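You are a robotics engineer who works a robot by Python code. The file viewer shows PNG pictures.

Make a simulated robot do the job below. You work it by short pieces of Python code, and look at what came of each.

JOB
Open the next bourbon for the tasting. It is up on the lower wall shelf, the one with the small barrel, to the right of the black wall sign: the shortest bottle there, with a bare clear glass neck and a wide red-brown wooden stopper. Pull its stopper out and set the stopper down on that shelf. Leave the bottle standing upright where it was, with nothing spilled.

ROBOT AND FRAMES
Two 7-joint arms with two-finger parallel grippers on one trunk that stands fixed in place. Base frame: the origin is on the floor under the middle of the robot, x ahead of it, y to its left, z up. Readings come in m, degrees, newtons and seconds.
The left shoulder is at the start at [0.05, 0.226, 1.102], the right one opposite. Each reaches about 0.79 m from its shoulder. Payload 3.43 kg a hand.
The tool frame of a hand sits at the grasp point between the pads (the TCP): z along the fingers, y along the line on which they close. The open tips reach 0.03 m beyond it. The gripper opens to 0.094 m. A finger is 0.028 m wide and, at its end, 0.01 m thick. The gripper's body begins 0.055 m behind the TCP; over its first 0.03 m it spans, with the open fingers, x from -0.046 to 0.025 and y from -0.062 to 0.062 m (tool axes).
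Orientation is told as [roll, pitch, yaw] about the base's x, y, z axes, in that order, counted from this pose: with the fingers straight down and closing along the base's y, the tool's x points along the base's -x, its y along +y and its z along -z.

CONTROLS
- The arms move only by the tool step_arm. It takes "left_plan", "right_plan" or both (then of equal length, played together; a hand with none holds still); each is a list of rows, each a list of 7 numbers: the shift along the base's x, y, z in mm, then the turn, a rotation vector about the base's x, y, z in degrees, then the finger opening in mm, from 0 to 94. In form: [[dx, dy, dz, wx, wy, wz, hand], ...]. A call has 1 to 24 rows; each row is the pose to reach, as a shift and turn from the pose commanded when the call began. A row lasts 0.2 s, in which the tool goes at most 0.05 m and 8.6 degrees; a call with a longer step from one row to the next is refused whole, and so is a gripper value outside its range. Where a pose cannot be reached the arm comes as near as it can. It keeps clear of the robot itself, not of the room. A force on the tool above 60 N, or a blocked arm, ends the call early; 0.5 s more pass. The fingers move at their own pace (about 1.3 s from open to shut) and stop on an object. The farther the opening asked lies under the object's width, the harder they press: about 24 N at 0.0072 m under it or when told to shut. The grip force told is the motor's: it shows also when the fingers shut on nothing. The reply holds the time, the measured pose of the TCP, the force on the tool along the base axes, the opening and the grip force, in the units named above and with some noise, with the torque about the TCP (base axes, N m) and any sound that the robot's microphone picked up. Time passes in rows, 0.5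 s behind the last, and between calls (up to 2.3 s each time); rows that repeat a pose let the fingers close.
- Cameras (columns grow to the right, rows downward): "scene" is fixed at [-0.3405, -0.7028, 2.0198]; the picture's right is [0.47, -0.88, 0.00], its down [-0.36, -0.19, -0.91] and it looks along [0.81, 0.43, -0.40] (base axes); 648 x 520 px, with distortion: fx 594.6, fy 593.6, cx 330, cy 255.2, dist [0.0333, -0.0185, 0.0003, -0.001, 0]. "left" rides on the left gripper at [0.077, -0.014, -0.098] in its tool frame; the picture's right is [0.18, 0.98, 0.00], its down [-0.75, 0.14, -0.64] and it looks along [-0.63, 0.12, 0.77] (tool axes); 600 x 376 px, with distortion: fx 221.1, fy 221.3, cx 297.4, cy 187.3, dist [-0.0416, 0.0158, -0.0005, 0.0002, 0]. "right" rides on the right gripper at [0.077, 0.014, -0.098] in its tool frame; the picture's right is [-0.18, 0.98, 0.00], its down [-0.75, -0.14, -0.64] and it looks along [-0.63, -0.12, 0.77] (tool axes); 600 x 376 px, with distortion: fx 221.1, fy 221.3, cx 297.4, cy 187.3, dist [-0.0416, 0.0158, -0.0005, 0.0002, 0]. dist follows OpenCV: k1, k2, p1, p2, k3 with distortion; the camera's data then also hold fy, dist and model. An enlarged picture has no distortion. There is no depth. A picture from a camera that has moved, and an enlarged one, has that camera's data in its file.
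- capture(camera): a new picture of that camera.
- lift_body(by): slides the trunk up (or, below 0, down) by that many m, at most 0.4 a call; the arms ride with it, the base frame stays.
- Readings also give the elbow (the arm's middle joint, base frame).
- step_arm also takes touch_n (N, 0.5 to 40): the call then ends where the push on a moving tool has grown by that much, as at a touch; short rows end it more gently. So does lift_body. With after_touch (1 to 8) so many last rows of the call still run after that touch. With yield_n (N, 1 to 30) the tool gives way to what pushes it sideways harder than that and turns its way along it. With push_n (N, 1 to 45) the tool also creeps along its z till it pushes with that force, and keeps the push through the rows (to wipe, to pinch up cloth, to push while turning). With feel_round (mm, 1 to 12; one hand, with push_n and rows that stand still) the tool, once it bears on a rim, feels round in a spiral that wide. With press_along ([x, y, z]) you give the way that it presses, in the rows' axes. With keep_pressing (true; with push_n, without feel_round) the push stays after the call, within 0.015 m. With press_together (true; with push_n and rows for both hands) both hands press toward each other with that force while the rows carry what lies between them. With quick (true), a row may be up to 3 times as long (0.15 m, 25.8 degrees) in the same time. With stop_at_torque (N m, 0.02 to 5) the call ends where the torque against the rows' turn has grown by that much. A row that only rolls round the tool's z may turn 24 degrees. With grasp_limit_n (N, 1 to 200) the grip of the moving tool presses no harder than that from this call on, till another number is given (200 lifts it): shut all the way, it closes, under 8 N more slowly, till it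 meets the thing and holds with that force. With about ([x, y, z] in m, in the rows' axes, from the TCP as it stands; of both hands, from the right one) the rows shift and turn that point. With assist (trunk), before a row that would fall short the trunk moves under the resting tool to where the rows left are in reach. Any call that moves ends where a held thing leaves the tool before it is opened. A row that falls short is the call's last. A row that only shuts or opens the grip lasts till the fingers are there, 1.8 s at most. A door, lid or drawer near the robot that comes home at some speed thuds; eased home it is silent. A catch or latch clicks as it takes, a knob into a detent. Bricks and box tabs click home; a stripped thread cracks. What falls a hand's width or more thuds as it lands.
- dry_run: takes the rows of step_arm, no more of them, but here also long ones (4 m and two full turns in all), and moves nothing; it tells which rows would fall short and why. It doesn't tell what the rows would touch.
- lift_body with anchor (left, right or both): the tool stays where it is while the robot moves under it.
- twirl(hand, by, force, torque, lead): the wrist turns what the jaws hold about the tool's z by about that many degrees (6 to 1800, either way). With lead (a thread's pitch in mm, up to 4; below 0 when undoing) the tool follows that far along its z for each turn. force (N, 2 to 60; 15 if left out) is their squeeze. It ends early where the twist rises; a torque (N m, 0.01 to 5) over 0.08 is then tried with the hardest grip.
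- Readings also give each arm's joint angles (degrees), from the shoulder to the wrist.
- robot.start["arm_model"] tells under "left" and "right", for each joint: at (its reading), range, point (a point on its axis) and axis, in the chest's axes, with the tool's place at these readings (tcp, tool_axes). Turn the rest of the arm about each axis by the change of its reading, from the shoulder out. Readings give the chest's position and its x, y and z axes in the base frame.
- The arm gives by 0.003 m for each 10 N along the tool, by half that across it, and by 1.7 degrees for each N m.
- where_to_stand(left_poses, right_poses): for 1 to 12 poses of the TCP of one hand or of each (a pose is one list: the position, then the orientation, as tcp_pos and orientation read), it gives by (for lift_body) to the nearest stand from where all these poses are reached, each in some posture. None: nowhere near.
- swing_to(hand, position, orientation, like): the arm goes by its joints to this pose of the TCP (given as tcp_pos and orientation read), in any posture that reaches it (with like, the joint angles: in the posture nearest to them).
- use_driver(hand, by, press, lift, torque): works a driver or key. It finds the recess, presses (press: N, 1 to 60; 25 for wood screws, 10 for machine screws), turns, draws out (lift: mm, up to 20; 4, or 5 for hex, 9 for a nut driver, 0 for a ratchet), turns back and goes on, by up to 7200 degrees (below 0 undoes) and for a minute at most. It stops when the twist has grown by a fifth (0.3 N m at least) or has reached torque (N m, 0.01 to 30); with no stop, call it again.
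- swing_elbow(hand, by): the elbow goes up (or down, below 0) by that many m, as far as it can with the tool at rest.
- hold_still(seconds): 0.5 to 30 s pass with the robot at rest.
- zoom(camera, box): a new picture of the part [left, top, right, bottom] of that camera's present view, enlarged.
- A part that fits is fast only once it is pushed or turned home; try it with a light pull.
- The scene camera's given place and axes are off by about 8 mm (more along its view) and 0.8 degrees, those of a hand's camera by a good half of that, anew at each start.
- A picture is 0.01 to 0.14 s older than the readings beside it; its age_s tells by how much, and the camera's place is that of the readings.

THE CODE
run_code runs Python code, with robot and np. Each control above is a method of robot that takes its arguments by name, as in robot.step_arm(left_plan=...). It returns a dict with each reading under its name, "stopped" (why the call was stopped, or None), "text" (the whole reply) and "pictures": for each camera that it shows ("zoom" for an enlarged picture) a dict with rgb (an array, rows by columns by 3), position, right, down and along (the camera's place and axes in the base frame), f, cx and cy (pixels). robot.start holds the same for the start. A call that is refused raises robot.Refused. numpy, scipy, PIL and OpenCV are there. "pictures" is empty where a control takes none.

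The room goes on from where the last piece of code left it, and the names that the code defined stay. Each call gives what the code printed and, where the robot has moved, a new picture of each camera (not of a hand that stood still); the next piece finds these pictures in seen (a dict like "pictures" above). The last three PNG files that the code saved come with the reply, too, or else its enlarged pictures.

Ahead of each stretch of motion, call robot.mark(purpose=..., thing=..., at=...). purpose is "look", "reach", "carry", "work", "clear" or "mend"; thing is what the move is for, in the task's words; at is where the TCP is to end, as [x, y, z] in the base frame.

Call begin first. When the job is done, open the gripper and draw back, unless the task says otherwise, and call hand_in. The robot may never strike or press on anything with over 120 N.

Request:
begin()

```text
The code runs in /workdir/runs/start0.
t: 0.0
left_tcp_pos: [0.3808, 0.2255, 1.2871]
left_orientation: [-0.1, 0.0, 0.0]
left_contact_force: [-0.2, 0.4, -0.1]
left_moment: [-0.01, 0.02, -0.01]
left_grip_width: 0.0944
left_grasp_force: 0.0
left_joint angles: [155.5, 32.9, -119.3, 74.3, 138.3, -115.2, 38.2]
left_elbow: [0.1665, 0.376, 1.3365]
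right_tcp_pos: [0.4838, -0.2258, 1.1343]
right_orientation: [0.1, 0.0, 0.0]
right_contact_force: [0.2, -0.3, 0.4]
right_moment: [-0.04, 0.01, 0.0]
right_grip_width: 0.0939
right_grasp_force: 0.0
right_joint angles: [111.1, 38.4, -80.2, 79.0, -76.9, 115.2, -135.0]
right_elbow: [0.2811, -0.3985, 1.1943]
trunk travel left (down, up): [-0.129, 0.138]
chest position: [-0.0004, 0.0003, 1.1012]
chest axes: [[1.0, 0.0, 0.0], [0.0, 1.0, 0.0], [0.0, 0.0, 1.0]]
at 0 s; pictures: scene, right, left
```

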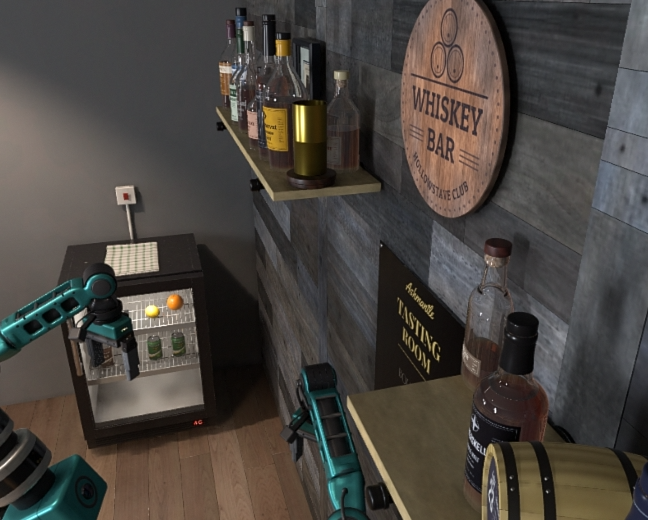

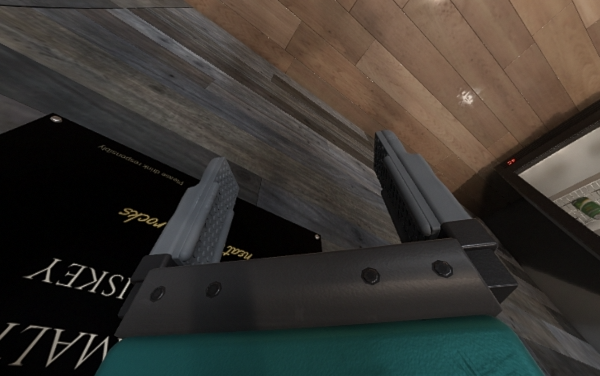

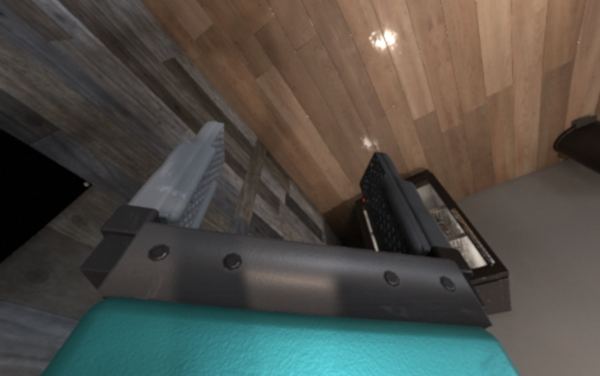

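```python
import json
from PIL import Image
print(robot.start.keys())
print(json.dumps(robot.start['arm_model'], default=lambda o: np.asarray(o).tolist()))
for k,p in robot.start['pictures'].items():
    print(k,{a:(b if a!='rgb' else b.shape) for a,b in p.items()})
z1=robot.zoom(camera='scene', box=[420,220,580,420])
z2=robot.zoom(camera='scene', box=[330,220,648,520])
print(z1['text'])
print({a:(b if a!='rgb' else b.shape) for a,b in z1['pictures']['zoom'].items()})
```

```text
dict_keys(['stopped', 'text', 't', 'left_tcp_pos', 'left_orientation', 'left_contact_force', 'left_moment', 'left_grip_width', 'left_grasp_force', 'left_joint angles', 'left_elbow', 'right_tcp_pos', 'right_orientation', 'right_contact_force', 'right_moment', 'right_grip_width', 'right_grasp_force', 'right_joint angles', 'right_elbow', 'trunk travel left (down, up)', 'chest position', 'chest axes', 'pictures', 'arm_model'])
{"left": {"at": [155.54, 32.88, -119.35, 74.3, 138.33, -115.17, 38.17], "range": [[-66.0, 170.0], [-23.0, 147.0], [-147.0, 147.0], [2.0, 144.0], [-164.0, 164.0], [-115.0, 115.0], [-172.0, 172.0]], "point": [[0.05, 0.1612, 0.0], [0.05, 0.2256, 0.0], [0.0817, 0.2751, 0.0697], [0.1685, 0.3759, 0.2368], [0.2387, 0.3379, 0.2904], [0.3811, 0.2264, 0.3756], [0.3811, 0.2262, 0.3206]], "axis": [[0.0, -1.0, 0.0], [-0.9102, 0.0, 0.4141], [-0.3478, -0.5429, -0.7644], [0.6832, 0.4116, -0.6032], [-0.7122, 0.5577, -0.4262], [-0.6174, -0.7867, 0.0023], [0.0006, 0.0024, 1.0]], "slides": [false, false, false, false, false, false, false], "tcp": [0.381, 0.2259, 0.1856], "tool_axes": [[-1.0, -0.0007, 0.0006], [-0.0007, 1.0, -0.0024], [-0.0006, -0.0024, -1.0]]}, "right": {"at": [111.07, 38.36, -80.22, 78.97, -76.93, 115.16, -134.97], "range": [[-66.0, 170.0], [-23.0, 147.0], [-147.0, 147.0], [2.0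, 144.0], [-164.0, 164.0], [-115.0, 115.0], [-172.0, 172.0]], "point": [[0.05, -0.1612, 0.0], [0.05, -0.2256, 0.0], [0.1167, -0.2822, 0.0257], [0.2825, -0.3987, 0.0932], [0.3551, -0.3537, 0.1373], [0.4831, -0.2258, 0.2223], [0.4831, -0.2257, 0.1673]], "axis": [[0.0, -1.0, 0.0], [0.3595, 0.0, -0.9331], [0.7317, -0.6206, 0.2819], [-0.4527, -0.1332, 0.8817], [0.6402, 0.6397, 0.4254], [-0.707, 0.7072, 0.0004], [-0.0002, 0.0005, -1.0]], "slides": [false, false, false, false, false, false, false], "tcp": [0.4831, -0.2257, 0.0323], "tool_axes": [[-1.0, 0.0007, 0.0002], [0.0007, 1.0, 0.0005], [-0.0002, 0.0005, -1.0]]}}
scene {'position': array([-0.3405, -0.7028,  2.0198]), 'right': array([ 0.4736, -0.8807,  0.    ]), 'down': array([-0.3562, -0.1915, -0.9146]), 'along': array([ 0.8055,  0.4331, -0.4044]), 'f': 594.6, 'cx': 330.0, 'cy': 255.2, 'fy': 593.6, 'dist': array([ 0.0333, -0.0185,  0.0003, -0.001 ,  0.    ]), 'model': 'radial', 'age_s': 0.107, 'rgb': (520, 648, 3)}
right {'position': array([ 0.4056, -0.2106,  1.2335]), 'right': array([ 1.845e-01,  9.829e-01, -2.000e-04]), 'down': array([ 0.7534, -0.1413,  0.6421]), 'along': array([ 0.6311, -0.1186, -0.7666]), 'f': 221.1, 'cx': 297.4, 'cy': 187.3, 'fy': 221.3, 'dist': array([-0.0416,  0.0158, -0.0005,  0.0002,  0.    ]), 'model': 'radial', 'age_s': 0.135, 'rgb': (376, 600, 3)}
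left {'position': array([0.3033, 0.2116, 1.3853]), 'right': array([-0.1851,  0.9827, -0.0018]), 'down': array([0.7543, 0.1433, 0.6408]), 'along': array([ 0.63  ,  0.1173, -0.7678]), 'f': 221.1, 'cx': 297.4, 'cy': 187.3, 'fy': 221.3, 'dist': array([-0.0416,  0.0158, -0.0005,  0.0002,  0.    ]), 'model': 'radial', 'age_s': 0.112, 'rgb': (376, 600, 3)}
2.60 times; it has an f, cx and cy of its own
{'position': array([-0.3405, -0.7028,  2.0198]), 'right': array([ 0.4736, -0.8807,  0.    ]), 'down': array([-0.3562, -0.1915, -0.9146]), 'along': array([ 0.8055,  0.4331, -0.4044]), 'f': 1546.3, 'cx': -116.6, 'cy': 91.5, 'age_s': 0.107, 'rgb': (520, 648, 3)}
at 0 s; pictures: 002_zoom.png, 003_zoom.png
```

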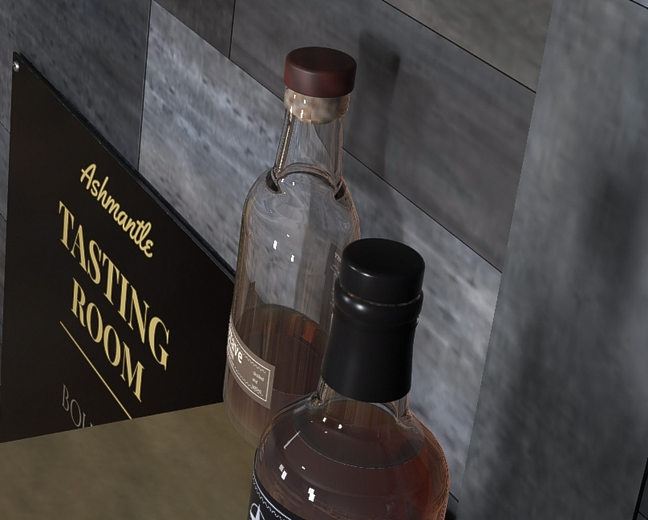

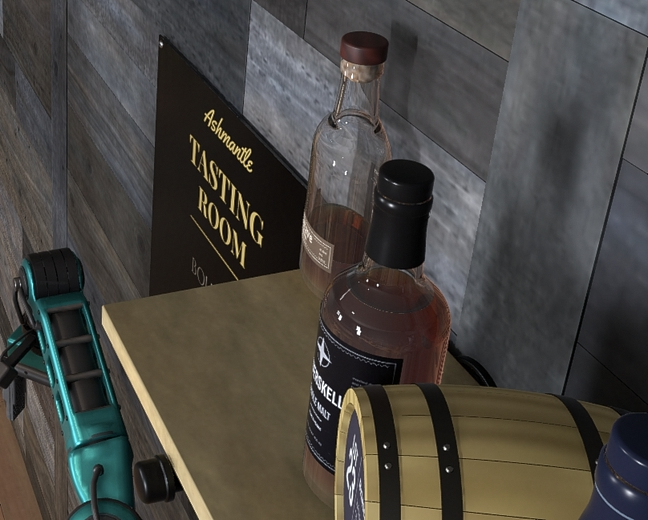

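```python
import cv2
from scipy.spatial.transform import Rotation as Rot
def ray(p,u,v):
    fx=p['f']; fy=p.get('fy',fx)
    if 'dist' in p and p['dist'] is not None:
        K=np.array([[fx,0,p['cx']],[0,fy,p['cy']],[0,0,1.]])
        x,y=cv2.undistortPointsIter(np.array([[[u,v]]],float),K,np.array(p['dist'],float),None,None,(3,100,1e-9))[0,0]
    else:
        x=(u-p['cx'])/fx; y=(v-p['cy'])/fy
    d=np.array(p['along'])+x*np.array(p['right'])+y*np.array(p['down'])
    return np.array(p['position'],float), d/np.linalg.norm(d)
def proj(p,X):
    X=np.atleast_2d(np.array(X,float))-np.array(p['position'])
    c=np.stack([X@p['right'],X@p['down'],X@p['along']],1)
    fx=p['f']; fy=p.get('fy',fx)
    K=np.array([[fx,0,p['cx']],[0,fy,p['cy']],[0,0,1.]])
    d=np.array(p.get('dist',np.zeros(5)),float)
    return cv2.projectPoints(c,np.zeros(3),np.zeros(3),K,d)[0][:,0]
def tri(rays):
    A=np.zeros((3,3));b=np.zeros(3)
    for o,d in rays:
        M=np.eye(3)-np.outer(d,d);A+=M;b+=M@o
    X=np.linalg.solve(A,b)
    return X,[np.linalg.norm(np.cross(X-o,d)) for o,d in rays]
def atz(r,z):
    o,d=r; return o+d*(z-o[2])/d[2]
def show(p,name,box=None,s=2):
    im=Image.fromarray(np.asarray(p['rgb']).astype(np.uint8))
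    if box: im=im.crop(box)
    im=im.resize((int(im.width*s),int(im.height*s)),Image.LANCZOS); im.save(name)
P0=robot.start['pictures']
show(P0['scene'],'a.png',s=2); show(P0['right'],'b.png',s=2); show(P0['left'],'c.png',s=2)
```

```text
at 0 s; pictures: a.png, b.png, c.png
```

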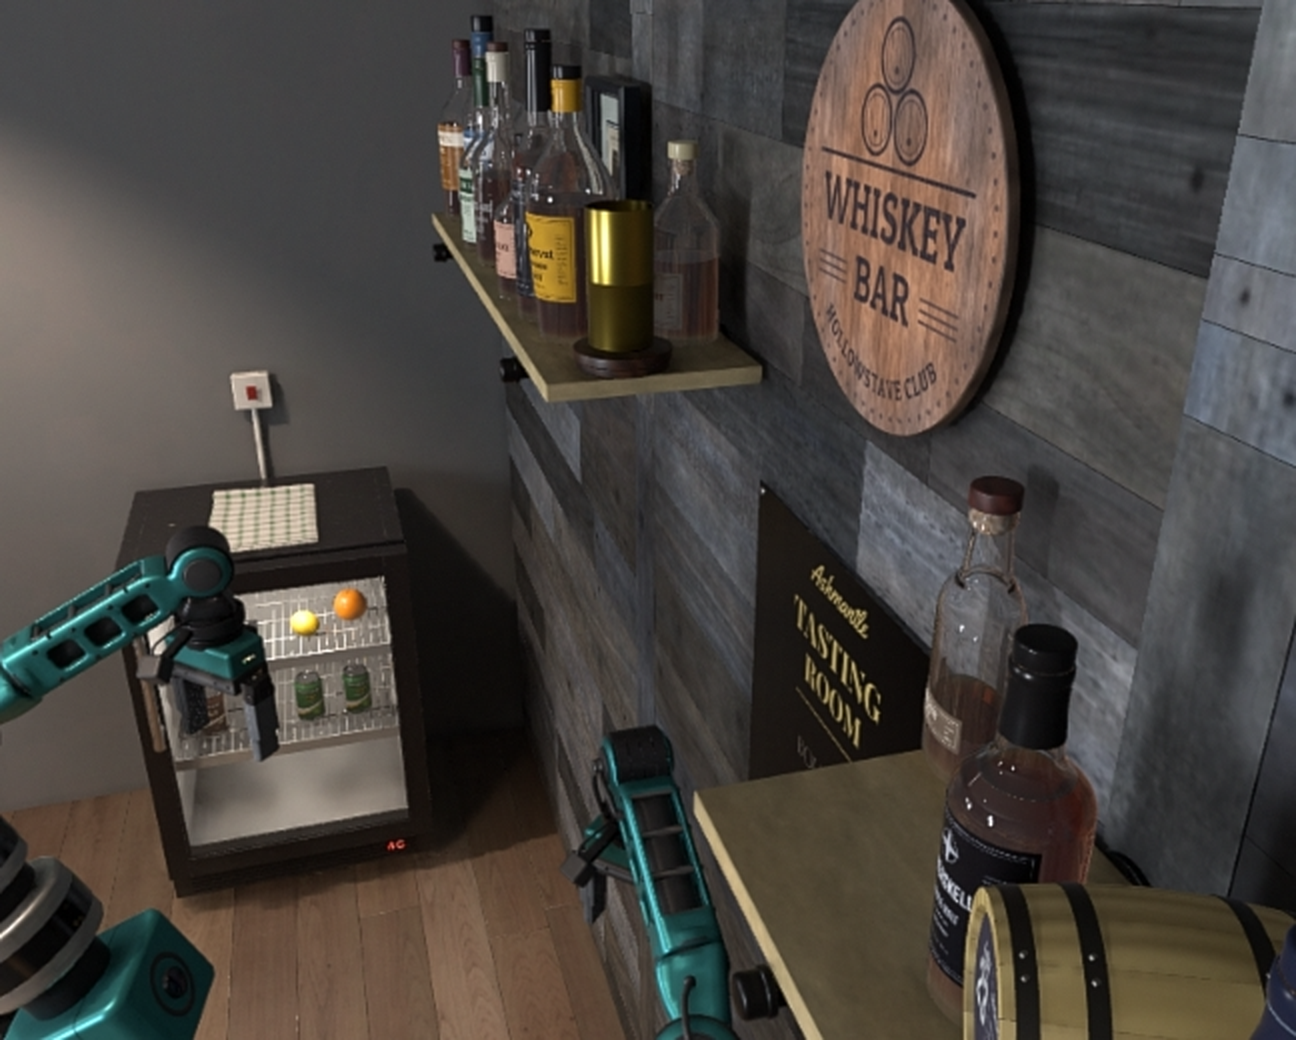

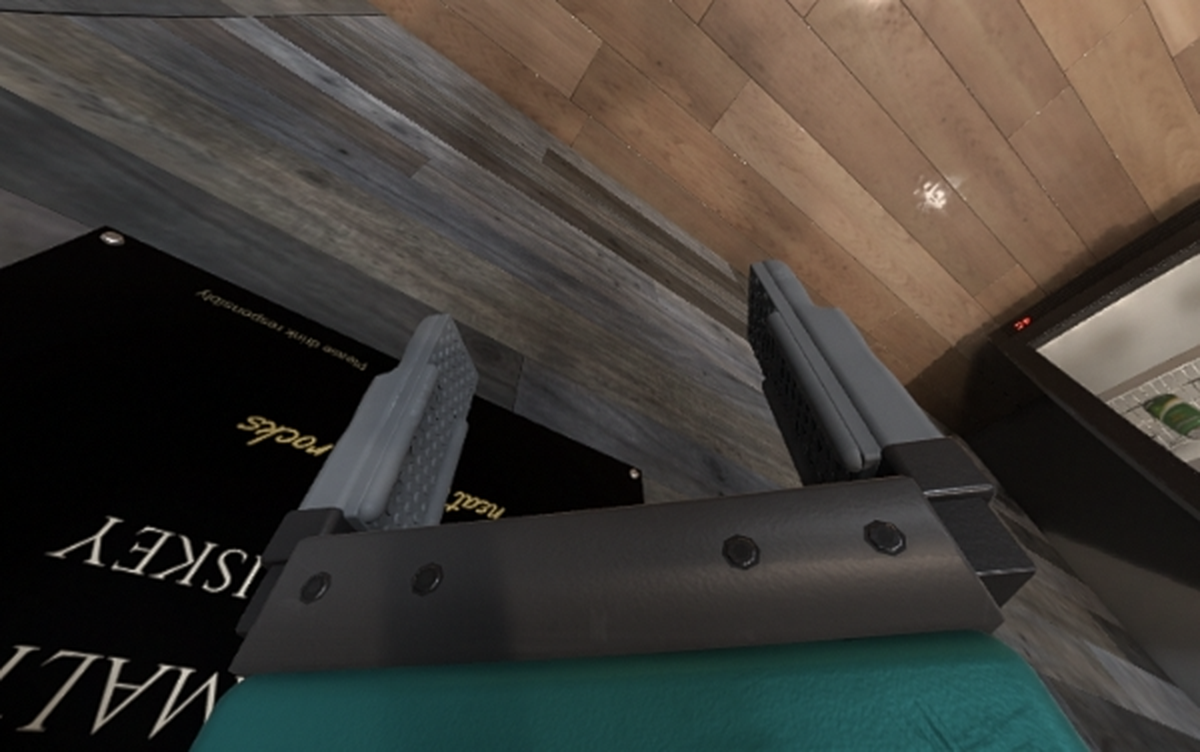

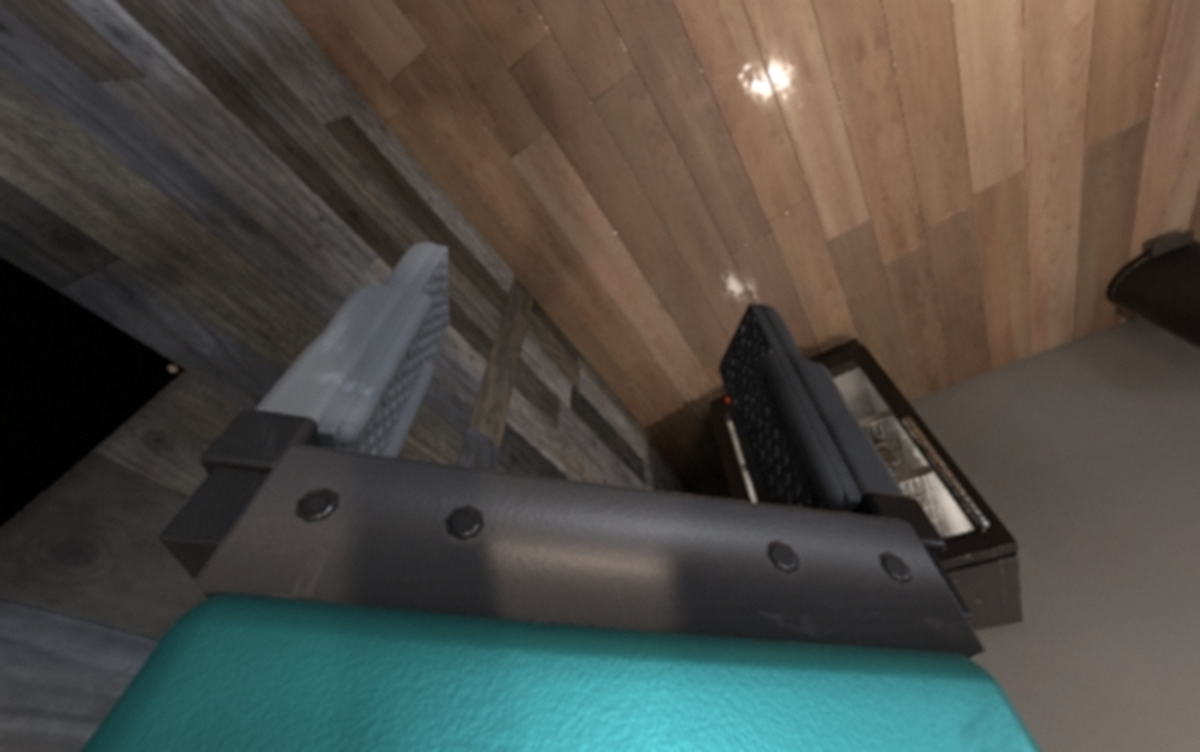

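```python
S=P0['scene'];Rr=P0['right'];Ll=P0['left']
def h(u,v): return ((u+0.5)/2-0.5,(v+0.5)/2-0.5)
pts=[atz(ray(Rr,*h(*q)),0) for q in [(385,15),(740,265),(905,385)]]+[atz(ray(Ll,*h(*q)),0) for q in [(283,0),(515,275),(645,428)]]
print(np.round(pts,3))
X,e=tri([ray(Rr,*h(634,473)),ray(Ll,*h(173,369))]);print('screw BL',X,e)
BR=atz(ray(Rr,*h(112,238)),X[2]);print('BR',BR, np.degrees(np.arctan2(*(X-BR)[[1,0]])),np.linalg.norm(X-BR))
pp=np.array(pts)[:,:2];c=pp.mean(0);u_,s_,vt=np.linalg.svd(pp-c);print(np.degrees(np.arctan2(vt[0,1],vt[0,0])),c)
# shelf edges
for z in [1.35,1.4,1.45,1.5]:
    a=atz(ray(S,*h(695,793)),z);b=atz(ray(S,*h(820,1036)),z);c2=atz(ray(S,*h(920,750)),z)
    print(z,a.round(3),b.round(3),c2.round(3),np.degrees(np.arctan2(*(a-b)[[1,0]])),np.degrees(np.arctan2(*(c2-a)[[1,0]])))
o,d=ray(S,*h(763,490))
for t in np.arange(1.0,1.6,0.1): print(t,(o+t*d).round(3))
z3=robot.zoom(camera='scene', box=[520,390,620,470])
z4=robot.zoom(camera='scene', box=[445,225,553,312])
z5=robot.zoom(camera='scene', box=[430,320,538,407])
```

```text
[[ 0.323 -0.666  0.   ]
 [ 1.075  0.109  0.   ]
 [ 1.685  0.738  0.   ]
 [ 0.416 -0.542  0.   ]
 [ 1.051  0.069  0.   ]
 [ 1.705  0.703  0.   ]]
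screw BL [ 0.72738286 -0.23525926  0.98128822] [np.float64(0.004476128658890612), np.float64(0.004476128658890863)]
BR [ 0.45348907 -0.51690464  0.98128822] 45.79941155139955 0.39286375309664323
45.017673459684545 [1.04254683 0.06833788]
1.35 [ 0.452 -0.312  1.35 ] [ 0.251 -0.511  1.35 ] [ 0.613 -0.472  1.35 ] 44.66318396642108 -44.67723863026106
1.4 [ 0.393 -0.342  1.4  ] [ 0.207 -0.525  1.4  ] [ 0.542 -0.489  1.4  ] 44.66318396642107 -44.677238630261044
1.45 [ 0.333 -0.371  1.45 ] [ 0.163 -0.539  1.45 ] [ 0.471 -0.506  1.45 ] 44.6631839664211 -44.67723863026104
1.5 [ 0.274 -0.4    1.5  ] [ 0.119 -0.554  1.5  ] [ 0.399 -0.524  1.5  ] 44.66318396642109 -44.677238630261044
1.0 [ 0.509 -0.344  1.633]
1.1 [ 0.594 -0.308  1.594]
1.2000000000000002 [ 0.679 -0.272  1.556]
1.3000000000000003 [ 0.764 -0.236  1.517]
1.4000000000000004 [ 0.849 -0.2    1.478]
1.5000000000000004 [ 0.933 -0.164  1.44 ]
1.6000000000000005 [ 1.018 -0.128  1.401]
at 0 s; pictures: 004_zoom.png, 005_zoom.png, 006_zoom.png
```

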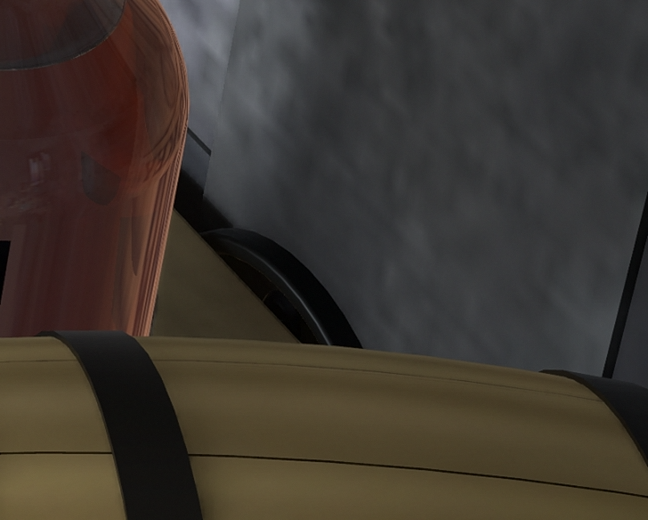

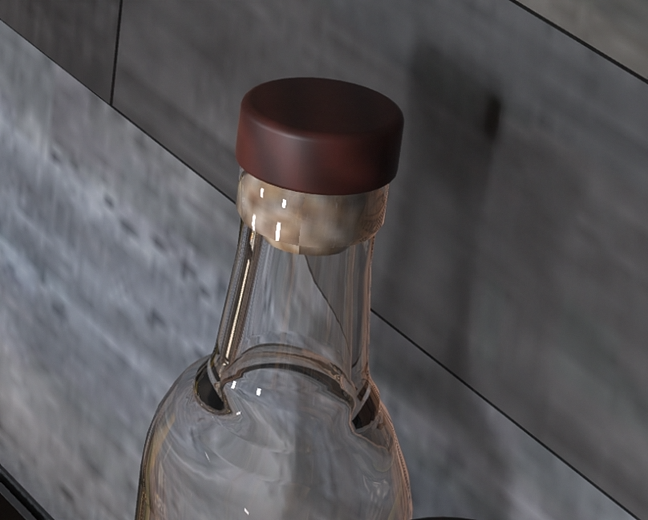

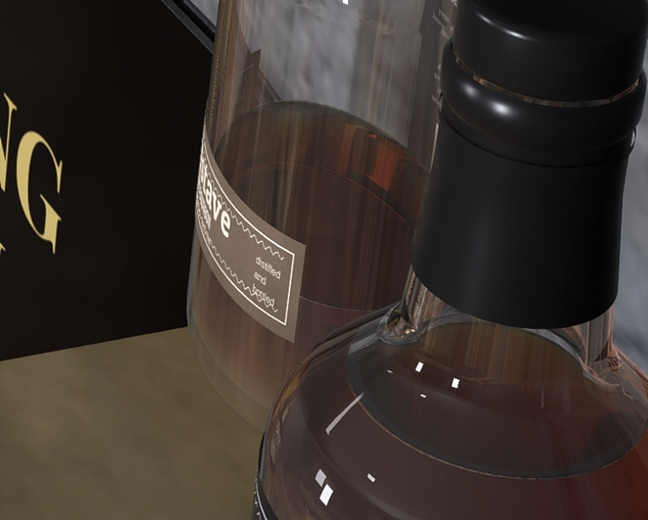

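```python
A_=np.array([1,1,0])/2**.5; N_=np.array([1,-1,0])/2**.5; Z_=np.array([0,0,1.])
def W(X): X=np.array(X); return np.array([X@A_,X@N_,X[2]])
def B(a,n,z): return a*A_+n*N_+z*Z_
def atn(r,n): o,d=r; return o+d*(n-o@N_)/(d@N_)
Z3=z3['pictures']['zoom'];Z4=z4['pictures']['zoom'];Z5=z5['pictures']['zoom'];Z1=z1['pictures']['zoom'];Z2=z2['pictures']['zoom']
print('cam',W(S['position']))
for n in [0.675,0.688]:
    print(n,W(atn(ray(Z3,175,210),n)),W(atn(ray(Z3,303,343),n)), 'signTL',W(atn(ray(S,*h(763,490)),n)), 'upper shelf', W(atn(ray(S,*h(762,366)),n)))
print('signBL',W(X),W(BR))
for z in [1.40,1.42,1.44,1.46,1.48]:
    print(z,'corner',W(atz(ray(Z2,103,306),z)).round(3),'back',W(atz(ray(Z3,175,210),z)).round(3),'bottle base', W(atz(ray(Z5,190,345),z)).round(3),W(atz(ray(Z5,215,397),z)).round(3),W(atz(ray(Z5,260,430),z)).round(3))
for n in [0.58,0.6,0.62,0.64]:
    T=atn(ray(Z4,321,108),n); dist=(T-S['position'])@S['along']
    print(n,W(T).round(3),T.round(3),'stopper dia',165/Z4['f']*dist)
```

```text
cam [-0.7377245   0.25618479  2.0198    ]
0.675 [-0.25732284  0.675       1.54154092] [-0.29499507  0.675       1.54165607] signTL [0.29490565 0.675      1.55237772] upper shelf [0.30975318 0.675      1.67843159]
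0.688 [-0.2424112   0.688       1.52669578] [-0.28125277  0.688       1.52681451] signTL [0.32695843 0.688      1.53786896] upper shelf [0.34226683 0.688      1.66783553]
signBL [0.34798394 0.68069078 0.98128822] [-0.04484158  0.68617198  0.98128822]
1.4 corner [0.036 0.52  1.4  ] back [-0.115  0.799  1.4  ] bottle base [0.028 0.727 1.4  ] [0.004 0.722 1.4  ] [-0.014  0.727  1.4  ]
1.42 corner [0.011 0.511 1.42 ] back [-0.135  0.781  1.42 ] bottle base [0.004 0.712 1.42 ] [-0.02   0.707  1.42 ] [-0.037  0.712  1.42 ]
1.44 corner [-0.014  0.503  1.44 ] back [-0.155  0.764  1.44 ] bottle base [-0.021  0.697  1.44 ] [-0.044  0.692  1.44 ] [-0.061  0.696  1.44 ]
1.46 corner [-0.038  0.494  1.46 ] back [-0.175  0.746  1.46 ] bottle base [-0.046  0.682  1.46 ] [-0.068  0.677  1.46 ] [-0.084  0.681  1.46 ]
1.48 corner [-0.063  0.486  1.48 ] back [-0.196  0.729  1.48 ] bottle base [-0.071  0.667  1.48 ] [-0.092  0.662  1.48 ] [-0.107  0.666  1.48 ]
0.58 [-0.253  0.58   1.787] [ 0.231 -0.589  1.787] stopper dia 0.028046782312562333
0.6 [-0.223  0.6    1.773] [ 0.266 -0.582  1.773] stopper dia 0.029779053136867833
0.62 [-0.194  0.62   1.758] [ 0.302 -0.575  1.758] stopper dia 0.031511323961173336
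0.64 [-0.164  0.64   1.744] [ 0.337 -0.568  1.744] stopper dia 0.03324359478547882
at 0 s; pictures: none, as the robot has not moved
```

```python
z6=robot.zoom(camera='scene', box=[400,400,550,520]);Z6=z6['pictures']['zoom']
z7=robot.zoom(camera='scene', box=[40,255,200,385]);Z7=z7['pictures']['zoom']
z8=robot.zoom(camera='scene', box=[240,350,450,520]);Z8=z8['pictures']['zoom']
def enh(p,name,g=0.6,s=1.5,box=None):
    a=(np.asarray(p['rgb']).astype(float)/255)**g*255
    show({'rgb':a},name,box=box,s=s)
enh(Z6,'a.png');enh(Z7,'b.png');enh(Z8,'c.png')
```

```text
at 0 s; pictures: a.png, b.png, c.png
```

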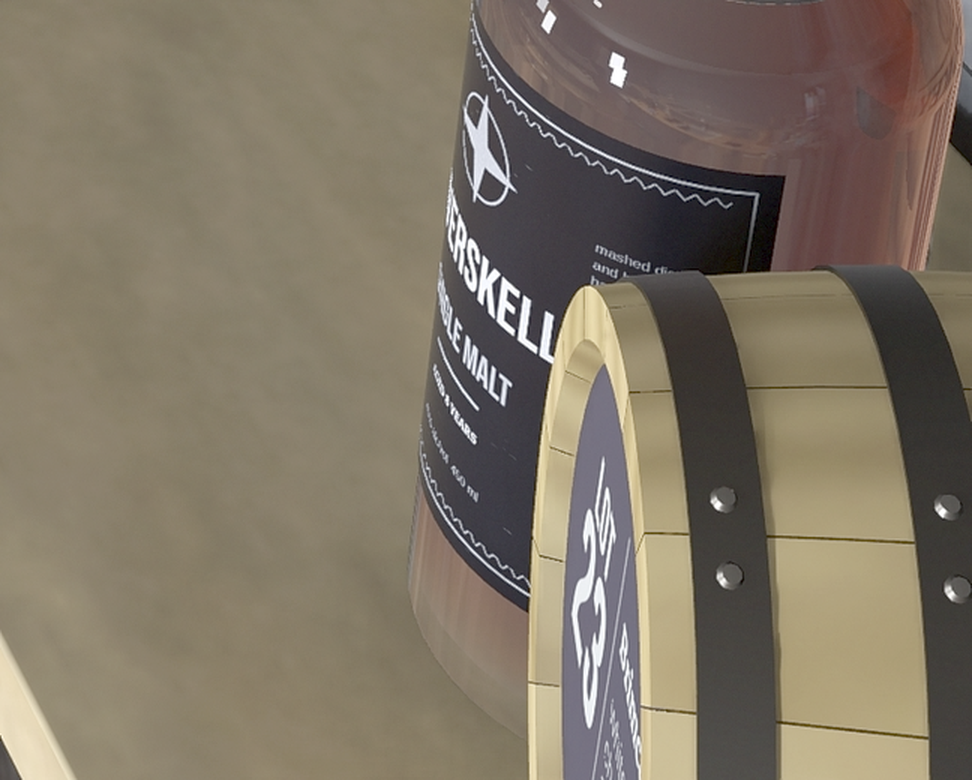

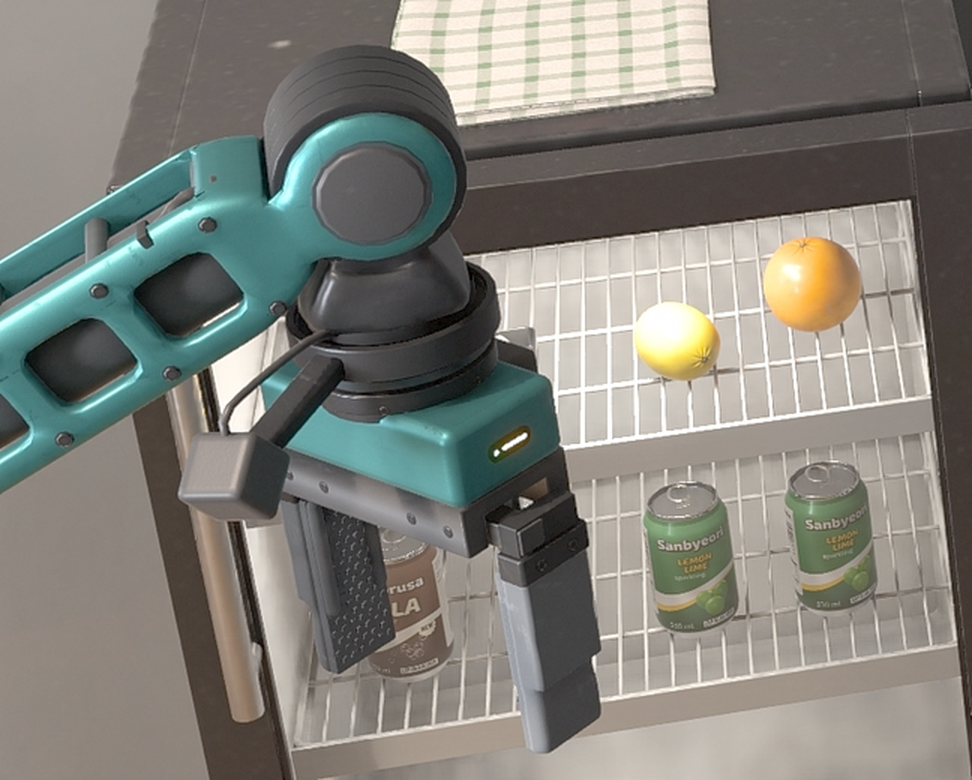

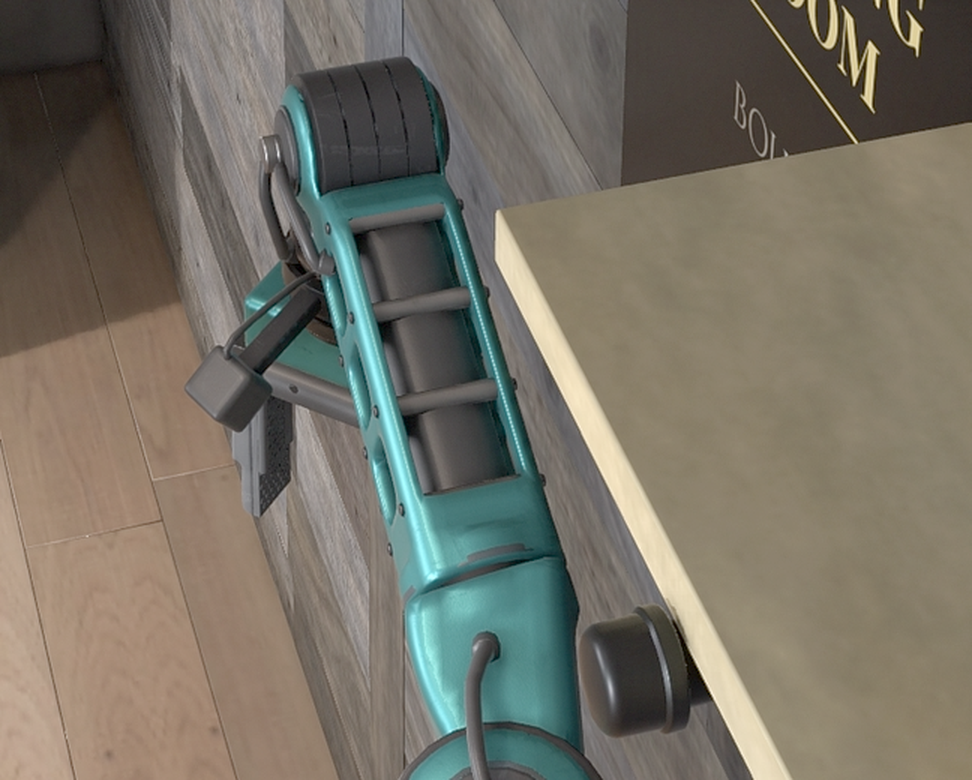

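```python
for zs in [1.50,1.53]:
    print('zs',zs,'corner',W(atz(ray(Z8,498/1.5,212/1.5),zs)).round(3))
    t2=W(atz(ray(Z6,410/1.5,595/1.5),zs)); print(' b2 left tangent',t2.round(3))
    T=atn(ray(Z1,383,262),t2[1]+0.027); print(' b2 top',W(T).round(3))
    t1=W(atz(ray(Z5,190,335),zs)); print(' b1 left tangent',t1.round(3))
    T=atn(ray(Z4,321,108),t1[1]+0.026); print(' b1 top',W(T).round(3),T.round(3),165/Z4['f']*((T-S['position'])@S['along']))
    print(' pipe cap',W(atz(ray(Z8,592/1.5,680/1.5),zs-0.03)).round(3))
# check scene camera with known robot points
print('left finger tips',proj(Z7,[[0.3808,0.2255-0.052,1.2571],[0.3808,0.2255+0.052,1.2571],[0.3033,0.2116,1.3853]])*1.5)
print('right',proj(Z8,[[0.4838,-0.2258+0.052,1.1043],[0.4056,-0.2106,1.2335]])*1.5)
AM=robot.start['arm_model']
def fk(hand,q,cz=1.1012):
    m=AM[hand];R=np.eye(3);t=np.zeros(3);P=[]
    for i in range(7):
        p=np.array(m['point'][i]);ax=np.array(m['axis'][i]);ax=ax/np.linalg.norm(ax)
        P.append(R@p+t)
        Ri=Rot.from_rotvec(ax*np.radians(q[i]-m['at'][i])).as_matrix()
        t=R@(p-Ri@p)+t;R=R@Ri
    off=np.array([0,0,cz])
    return R@np.array(m['tcp'])+t+off,R@np.array(m['tool_axes']).T,np.array(P)+off
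R0=np.diag([-1,1,-1.])
def ori2R(o): return Rot.from_euler('xyz',o,degrees=True).as_matrix()@R0
def R2ori(R): return Rot.from_matrix(R@R0.T).as_euler('xyz',degrees=True)
def mkR(az,tilt,up=1):
    z=np.array([np.cos(np.radians(az))*np.cos(np.radians(tilt)),np.sin(np.radians(az))*np.cos(np.radians(tilt)),-np.sin(np.radians(tilt))])
    x=up*(Z_-z*z[2]);x/=np.linalg.norm(x);return np.stack([x,np.cross(z,x),z],1)
for zz in [1.57,1.68]:
  for az,tilt in [(-68,-20),(-68,-5)]:
    print('left',zz,az,tilt,robot.where_to_stand(left_poses=[list(B(-0.15,0.645,zz))+list(R2ori(mkR(az,tilt)))])['text'])
for up in [1,-1]:
  for tilt in [-10,2,10,15]:
    print('right',up,tilt,robot.where_to_stand(right_poses=[list(B(-0.15,0.635,1.74))+list(R2ori(mkR(-48,tilt,up)))])['text'])
```

```text
zs 1.5 corner [-0.088  0.477  1.5  ]
 b2 left tangent [-0.291  0.548  1.5  ]
 b2 top [-0.316  0.575  1.732]
 b1 left tangent [-0.092  0.653  1.5  ]
 b1 top [-0.105  0.679  1.716] [ 0.406 -0.554  1.716] 0.036653248248583827
 pipe cap [-0.242  0.452  1.47 ]
zs 1.53 corner [-0.126  0.465  1.53 ]
 b2 left tangent [-0.317  0.532  1.53 ]
 b2 top [-0.338  0.559  1.747]
 b1 left tangent [-0.129  0.63   1.53 ]
 b1 top [-0.139  0.656  1.732] [ 0.366 -0.562  1.732] 0.03466779444844994
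 pipe cap [-0.269  0.442  1.5  ]
left finger tips [[527.89850312 769.18650576]
 [320.45613185 688.73648757]
 [212.59960175 537.67650777]]
right [[252.42337165 523.83742661]
 [222.18595092 433.2922063 ]]
left 1.57 -68 -20 by: None
left 1.57 -68 -5 by: None
left 1.68 -68 -20 by: None
left 1.68 -68 -5 by: None
right 1 -10 by: 0.1
right 1 2 by: None
right 1 10 by: None
right 1 15 by: None
right -1 -10 by: 0.1
right -1 2 by: None
right -1 10 by: None
right -1 15 by: None
at 0 s; pictures: scene
```

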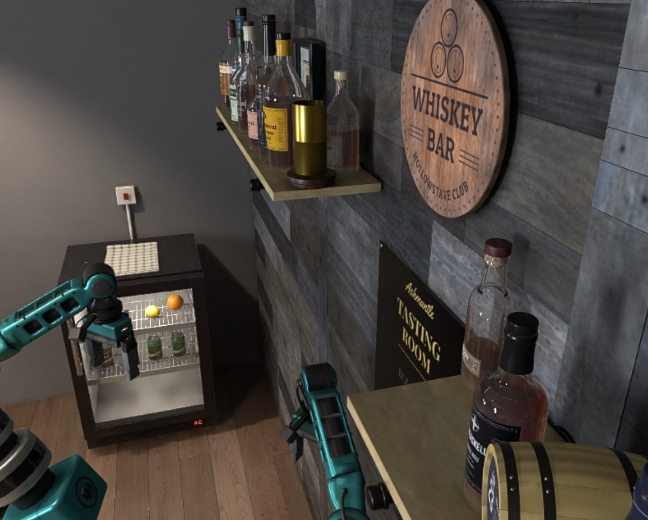

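```python
from scipy.optimize import least_squares
def corr(p,rv,dt=np.zeros(3)):
    q=dict(p);M=Rot.from_rotvec(rv).as_matrix()
    for k in ['right','down','along']: q[k]=M@np.array(p[k])
    q['position']=np.array(p['position'])+dt;return q
obs=[(Z7,[0.3808,0.2255-0.057,1.2571],(573/1.5,733/1.5)),(Z7,[0.3808,0.2255+0.047,1.2571],(366/1.5,658/1.5)),(Z8,[0.4838,-0.2258+0.047,1.1043],(274/1.5,499/1.5))]
def res(x):
    r=[((proj(corr(p,x[:3],x[3:]),X)[0]-np.array(uv))/p['f']/0.002) for p,X,uv in obs]
    TL=W(atn(ray(corr(S,x[:3],x[3:]),*h(763,490)),0.683))
    return np.concatenate(r+[x[:3]/0.009,x[3:]/0.006,[(TL[0]-0.35)/0.015]])
sol=least_squares(res,np.zeros(6));xc=sol.x;print(np.degrees(xc[:3]),xc[3:],sol.fun.round(1))
C=lambda p:corr(p,xc[:3],xc[3:])
for zs in [1.50,1.515,1.53]:
    print('zs',zs,'corner',W(atz(ray(C(Z8),498/1.5,212/1.5),zs)).round(3),'back',W(atz(ray(C(Z3),175,210),zs)).round(3),[W(atz(ray(C(Z5),*q),zs)).round(3)[:2] for q in [(190,345),(215,397),(260,430)]])
for n in [0.62,0.63,0.64,0.65]: print(W(atn(ray(C(Z4),321,108),n)).round(3))
rng=np.array(AM['right']['range'])
def ik(hand,pos,R,q0,cz,elb=None,w=0.002):
    rng=np.array(AM[hand]['range'])
    def f(q):
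        p,Rq,P=fk(hand,q,cz)
        r=[(p-pos)*100,Rot.from_matrix(Rq@R.T).as_rotvec()*20,(q-q0)*w*0.1]
        if elb is not None: r.append((P[3]-elb)*1.0)
        return np.concatenate(r)
    s=least_squares(f,np.clip(q0,rng[:,0]+.1,rng[:,1]-.1),bounds=(rng[:,0],rng[:,1]))
    p,Rq,P=fk(hand,s.x,cz)
    return s.x,np.linalg.norm(p-pos),np.degrees(Rot.from_matrix(Rq@R.T).magnitude()),P
qs=np.array(robot.start['right_joint angles'])
cz=1.1012+0.135
_,_,P=fk('right',[0,0,0,2,0,0,0],cz);print('max sw',np.linalg.norm(P[5]-P[1]))
for pos in [B(-0.14,0.50,1.72),B(-0.145,0.63,1.72),B(-0.145,0.63,1.755),B(-0.19,0.51,1.56)]:
  for e in [None,B(-0.35,0.3,1.45)]:
    q,ep,er,P=ik('right',pos,mkR(-46,0),np.array([140,40,-80,50,-70,70,0.]),cz,e)
    print(W(pos).round(3),q.round(0),round(ep,4),round(er,1),'elbow',W(P[3]).round(3))
```

```text
[-0.25083157  0.28263976  0.47127674] [-3.96658738e-03 -9.39018119e-04  2.38373618e-05] [-0.4  0.3 -0.3 -0.5  1.   0.3 -0.5  0.5  0.9 -0.7 -0.2  0.  -0.7]
zs 1.5 corner [-0.099  0.468  1.5  ] back [-0.222  0.702  1.5  ] [array([-0.104,  0.64 ]), array([-0.125,  0.636]), array([-0.139,  0.64 ])]
zs 1.515 corner [-0.117  0.462  1.515] back [-0.237  0.689  1.515] [array([-0.123,  0.629]), array([-0.143,  0.625]), array([-0.157,  0.629])]
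zs 1.53 corner [-0.136  0.456  1.53 ] back [-0.252  0.676  1.53 ] [array([-0.141,  0.618]), array([-0.16 ,  0.614]), array([-0.174,  0.618])]
[-0.186  0.62   1.75 ]
[-0.17   0.63   1.742]
[-0.155  0.64   1.735]
[-0.14   0.65   1.727]
max sw 0.5983676822637364
[-0.14  0.5   1.72] [ 170.   47.  -88.   75. -136.  105.   25.] 0.0 0.0 elbow [-0.246  0.37   1.453]
[-0.14  0.5   1.72] [ 170.   47.  -88.   75. -136.  105.   25.] 0.0 0.0 elbow [-0.246  0.37   1.453]
[-0.145  0.63   1.72 ] [ 167.   48. -101.   58. -132.   82.   23.] 0.0 0.0 elbow [-0.238  0.382  1.448]
[-0.145  0.63   1.72 ] [ 170.   48. -107.   58. -129.   80.   24.] 0.0 0.0 elbow [-0.243  0.375  1.451]
[-0.145  0.63   1.755] [ 169.   38. -108.   41. -124.   76.   17.] 0.0 0.0 elbow [-0.209  0.354  1.481]
[-0.145  0.63   1.755] [ 170.   38. -110.   41. -123.   75.   18.] 0.0 0.0 elbow [-0.21   0.352  1.482]
[-0.19  0.51  1.56] [ 158.   78.  -75.  116. -135.  113.   30.] 0.0 0.0 elbow [-0.314  0.42   1.314]
[-0.19  0.51  1.56] [ 170.   79.  -88.  116. -133.  111.   32.] 0.0 0.0 elbow [-0.323  0.412  1.315]
at 0 s; pictures: none, as the robot has not moved
```

```python
BOX={'shelf':([-1.2,0.455,1.50],[-0.115,0.69,1.53]),'pipe':([-0.30,0.425,1.47],[-0.25,0.69,1.51]),'wall':([-2,0.68,0],[2,1,3]),'upper':([0.31,0.45,1.64],[1.5,0.69,2.0]),'b2':([-0.375,0.515,1.52],[-0.305,0.59,1.75])}
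def dbox(p,b): return np.linalg.norm(np.maximum(0,np.maximum(np.array(b[0])-p,p-np.array(b[1]))))
def clear(q,cz,hand_too=True):
    p,R,P=fk('right',q,cz);S_=[]
    for a,b,r in [(P[1],P[3],0.05),(P[3],P[4],0.045),(P[4],P[5],0.04)]:
        S_+=[(a+(b-a)*t,r) for t in np.linspace(0,1,12)]
    if hand_too:
        S_+=[(p+R@np.array(v),r) for v,r in [([0,0,-0.14],0.04),([-0.01,0.035,-0.085],0.04),([-0.01,-0.035,-0.085],0.04),([0.085,0.014,-0.108],0.025),([0,0.052,0.015],0.016),([0,-0.052,0.015],0.016)]]
    return min((round(dbox(W(c),b)-r,3),k) for c,r in S_ for k,b in BOX.items())
for pos in [B(-0.16,0.63,1.73),B(-0.19,0.51,1.565)]:
  print(W(pos))
  for e in [B(-0.35,0.3,1.4),B(-0.2,0.45,1.4),B(-0.1,0.45,1.4),B(0,0.42,1.4),B(0.1,0.35,1.4),B(0.1,0.25,1.4)]:
    best=None
    for q0 in ([140,40,-80,50,-70,70,0.],[140,0,0,50,-70,70,0.],[120,0,40,80,-100,90,0.],[120,0,40,80,100,90,0.],[120,0,40,80,100,-90,160.]):
        q,ep,er,P=ik('right',pos,mkR(-46,0),np.array(q0),cz,e,w=1e-4)
        if ep<1e-3 and er<0.5:
            key=tuple((q/10).round())
            if best is None: best=set()
            if key not in best:
                best.add(key);print('  ',q.round(0),'elbow',W(P[3]).round(3),clear(q,cz,False))
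d=robot.dry_run(right_plan=[[-50,50,50,0,0,0,94]]);print({k:v for k,v in d.items() if k!='pictures'})
```

```text
[-0.16  0.63  1.73]
   [ 170.   46. -105.   53. -129.   79.   20.] elbow [-0.239  0.372  1.455] (np.float64(-0.005), 'pipe')
   [136.  29. -12.  53. 164.  90. -11.] elbow [-0.104  0.419  1.441] (np.float64(-0.029), 'shelf')
   [137.  32. -20.  53.  -9. -90. 172.] elbow [-0.119  0.422  1.438] (np.float64(-0.031), 'shelf')
   [ 147.   44.  -55.   53. -161.   89.    6.] elbow [-0.183  0.416  1.437] (np.float64(-0.026), 'shelf')
   [136.  29. -12.  53. 164.  90. -11.] elbow [-0.104  0.419  1.441] (np.float64(-0.029), 'shelf')
   [137.  32. -20.  53.  -9. -90. 172.] elbow [-0.119  0.422  1.438] (np.float64(-0.031), 'shelf')
   [ 146.   43.  -51.   53. -164.   90.    5.] elbow [-0.175  0.418  1.437] (np.float64(-0.028), 'shelf')
   [136.  29. -12.  53. 164.  90. -11.] elbow [-0.104  0.419  1.441] (np.float64(-0.029), 'shelf')
   [136.  31. -16.  53. -12. -90. 171.] elbow [-0.112  0.421  1.439] (np.float64(-0.03), 'shelf')
   [ 146.   43.  -51.   53. -164.   90.    5.] elbow [-0.175  0.418  1.437] (np.float64(-0.028), 'shelf')
   [136.  17.  13.  53. 139.  83. -23.] elbow [-0.056  0.393  1.457] (np.float64(0.009), 'shelf')
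   [136.  17.  13.  53. -41. -83. 157.] elbow [-0.056  0.393  1.457] (np.float64(0.009), 'shelf')
   [ 146.   43.  -51.   53. -164.   90.    5.] elbow [-0.175  0.418  1.437] (np.float64(-0.028), 'shelf')
   [141.   6.  37.  53. 116.  74. -30.] elbow [-0.029  0.351  1.48 ] (np.float64(0.051), 'shelf')
   [141.   6.  37.  53. -64. -74. 150.] elbow [-0.029  0.351  1.48 ] (np.float64(0.051), 'shelf')
   [ 146.   43.  -51.   53. -164.   90.    5.] elbow [-0.175  0.418  1.437] (np.float64(-0.028), 'shelf')
   [148.  -1.  56.  53.  98.  64. -34.] elbow [-0.025  0.312  1.499] (np.float64(0.081), 'shelf')
   [148.  -1.  56.  53. -82. -64. 147.] elbow [-0.026  0.312  1.499] (np.float64(0.081), 'shelf')
[-0.19   0.51   1.565]
   [ 170.   78.  -87.  114. -133.  111.   31.] elbow [-0.321  0.411  1.319] (np.float64(0.017), 'pipe')
   [114.  14.  17. 114. 138. 115. -48.] elbow [0.005 0.434 1.373] (np.float64(0.04), 'shelf')
   [ 148.   76.  -62.  114. -138.  115.   27.] elbow [-0.302  0.429  1.316] (np.float64(0.01), 'pipe')
   [114.  14.  17. 114. 138. 115. -48.] elbow [0.005 0.434 1.373] (np.float64(0.04), 'shelf')
   [ 148.   76.  -62.  114. -138.  115.   27.] elbow [-0.302  0.429  1.316] (np.float64(0.01), 'pipe')
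   [114.  14.  17. 114. 138. 115. -48.] elbow [0.005 0.434 1.373] (np.float64(0.04), 'shelf')
   [ 148.   76.  -62.  114. -138.  115.   27.] elbow [-0.302  0.429  1.316] (np.float64(0.01), 'pipe')
   [115.  11.  19. 114. 135. 113. -51.] elbow [0.016 0.425 1.379] (np.float64(0.045), 'shelf')
   [ 148.   76.  -62.  114. -138.  115.   27.] elbow [-0.302  0.429  1.316] (np.float64(0.01), 'pipe')
   [124.  -7.  33. 114. 119.  96. -63.] elbow [0.067 0.346 1.418] (np.float64(0.084), 'shelf')
   [ 148.   76.  -62.  114. -138.  115.   27.] elbow [-0.302  0.429  1.316] (np.float64(0.01), 'pipe')
   [135. -20.  47. 114. 108.  80. -70.] elbow [0.08  0.269 1.45 ] (np.float64(0.094), 'pipe')
{'stopped': None, 'text': 'every row is in reach', 'every row is in reach': ''}
at 0 s; pictures: scene
```

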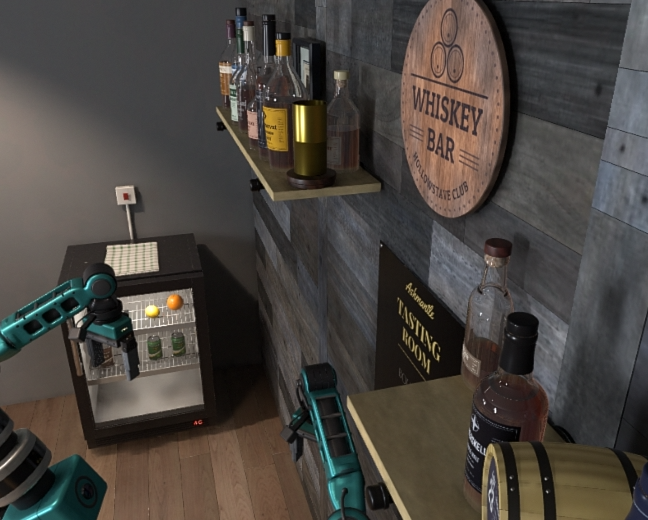

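```python
cz=1.1012+0.10
for az in [-40,-46,-55,-62]:
  for e in [B(-0.35,0.25,1.45),B(-0.15,0.5,1.4)]:
    R=mkR(az,0);pos=B(-0.16,0.64,1.733)-0.014*R[:,2]
    q,ep,er,P=ik('right',pos,R,np.array([160,40,-90,50,-120,70,0.]),cz,e,w=1e-4)
    print(az,q.round(0),round(ep,4),W(P[3]).round(3),clear(q,cz,False))
for pre in [B(-0.14,0.50,1.735),B(-0.10,0.48,1.735)]:
  q1,ep,er,P=ik('right',pre,mkR(-50,0),np.array([165,45,-88,70,-130,100,20.]),cz,B(-0.3,0.3,1.45),w=1e-3)
  print('pre',q1.round(0),ep,er)
  for t in np.linspace(0,1,11):
    q=qs+(q1-qs)*t;p,R,P=fk('right',q,cz)
    print(round(t,1),'tcp',W(p).round(3),'wrist',W(P[5]).round(3),'elb',W(P[3]).round(3),clear(q,cz))
print(proj(S,[[0.05,0.226,1.1],[0,0,1.3],[0,0,1.4]]))
```

```text
-40 [ 170.   36. -104.   31. -118.   73.    7.] 0.0 [-0.203  0.344  1.454] (np.float64(0.024), 'pipe')
-40 [ 155.   33.  -48.   31. -164.   81.   -3.] 0.0 [-0.161  0.372  1.446] (np.float64(0.004), 'shelf')
-46 [ 170.   35. -109.   33. -122.   74.   13.] 0.0 [-0.199  0.343  1.457] (np.float64(0.032), 'pipe')
-46 [ 155.   33.  -56.   33. -164.   82.    2.] 0.0 [-0.16   0.374  1.445] (np.float64(0.004), 'shelf')
-55 [ 170.   31. -119.   32. -123.   74.   20.] 0.0 [-0.186  0.336  1.464] (np.float64(0.039), 'shelf')
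-55 [ 156.   32.  -68.   32. -164.   82.    9.] 0.0 [-0.155  0.371  1.448] (np.float64(0.006), 'shelf')
-62 [ 170.   27. -131.   30. -118.   73.   25.] 0.0 [-0.169  0.327  1.472] (np.float64(0.048), 'shelf')
-62 [ 157.   30.  -77.   30. -164.   81.   15.] 0.0 [-0.146  0.364  1.453] (np.float64(0.01), 'shelf')
pre [ 170.   36.  -87.   56. -142.  100.   19.] 5.478645764728951e-06 0.0014896505436142245
0.0 tcp [0.182 0.501 1.234] wrist [0.182 0.501 1.424] elb [-0.082  0.482  1.294] (np.float64(0.107), 'wall')
0.1 tcp [0.182 0.525 1.28 ] wrist [0.165 0.494 1.467] elb [-0.089  0.474  1.318] (np.float64(0.105), 'wall')
0.2 tcp [0.175 0.546 1.331] wrist [0.145 0.485 1.508] elb [-0.097  0.464  1.34 ] (np.float64(0.092), 'shelf')
0.3 tcp [0.161 0.562 1.385] wrist [0.121 0.472 1.548] elb [-0.107  0.453  1.361] (np.float64(0.063), 'shelf')
0.4 tcp [0.14  0.573 1.442] wrist [0.094 0.456 1.585] elb [-0.118  0.441  1.381] (np.float64(0.033), 'shelf')
0.5 tcp [0.111 0.577 1.5  ] wrist [0.064 0.437 1.62 ] elb [-0.13   0.427  1.399] (np.float64(0.006), 'shelf')
0.6 tcp [0.074 0.576 1.557] wrist [0.031 0.416 1.651] elb [-0.144  0.411  1.414] (np.float64(-0.007), 'shelf')
0.7 tcp [0.03  0.567 1.61 ] wrist [-0.004  0.393  1.679] elb [-0.159  0.395  1.428] (np.float64(0.005), 'shelf')
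0.8 tcp [-0.021  0.551  1.659] wrist [-0.042  0.367  1.702] elb [-0.175  0.378  1.439] (np.float64(0.025), 'shelf')
0.9 tcp [-0.078  0.529  1.701] wrist [-0.082  0.34   1.721] elb [-0.191  0.36   1.448] (np.float64(0.04), 'pipe')
1.0 tcp [-0.14   0.5    1.735] wrist [-0.124  0.311  1.735] elb [-0.209  0.341  1.455] (np.float64(0.045), 'pipe')
pre [ 170.   32.  -91.   57. -139.  103.   24.] 8.173969427325976e-06 0.0022112719383648397
0.0 tcp [0.182 0.501 1.234] wrist [0.182 0.501 1.424] elb [-0.082  0.482  1.294] (np.float64(0.107), 'wall')
0.1 tcp [0.183 0.522 1.278] wrist [0.168 0.492 1.465] elb [-0.087  0.473  1.318] (np.float64(0.108), 'wall')
0.2 tcp [0.178 0.54  1.327] wrist [0.151 0.48  1.505] elb [-0.093  0.463  1.341] (np.float64(0.095), 'shelf')
0.3 tcp [0.167 0.554 1.38 ] wrist [0.132 0.465 1.544] elb [-0.101  0.452  1.363] (np.float64(0.067), 'shelf')
0.4 tcp [0.15  0.563 1.436] wrist [0.109 0.447 1.581] elb [-0.11   0.438  1.384] (np.float64(0.04), 'shelf')
0.5 tcp [0.125 0.566 1.492] wrist [0.083 0.427 1.615] elb [-0.121  0.423  1.403] (np.float64(0.016), 'shelf')
0.6 tcp [0.093 0.562 1.548] wrist [0.054 0.404 1.646] elb [-0.134  0.407  1.419] (np.float64(0.005), 'shelf')
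0.7 tcp [0.054 0.552 1.603] wrist [0.023 0.379 1.674] elb [-0.147  0.389  1.434] (np.float64(0.015), 'shelf')
0.8 tcp [0.008 0.535 1.653] wrist [-0.01   0.351  1.699] elb [-0.162  0.371  1.447] (np.float64(0.035), 'shelf')
0.9 tcp [-0.043  0.511  1.697] wrist [-0.046  0.322  1.719] elb [-0.178  0.351  1.457] (np.float64(0.054), 'pipe')
1.0 tcp [-0.1    0.48   1.735] wrist [-0.084  0.291  1.735] elb [-0.194  0.331  1.465] (np.float64(0.06), 'pipe')
[[-21.04574702 545.26454817]
 [ 12.6675012  533.59608522]
 [ -2.52468067 480.66508682]]
at 0 s; pictures: none, as the robot has not moved
```

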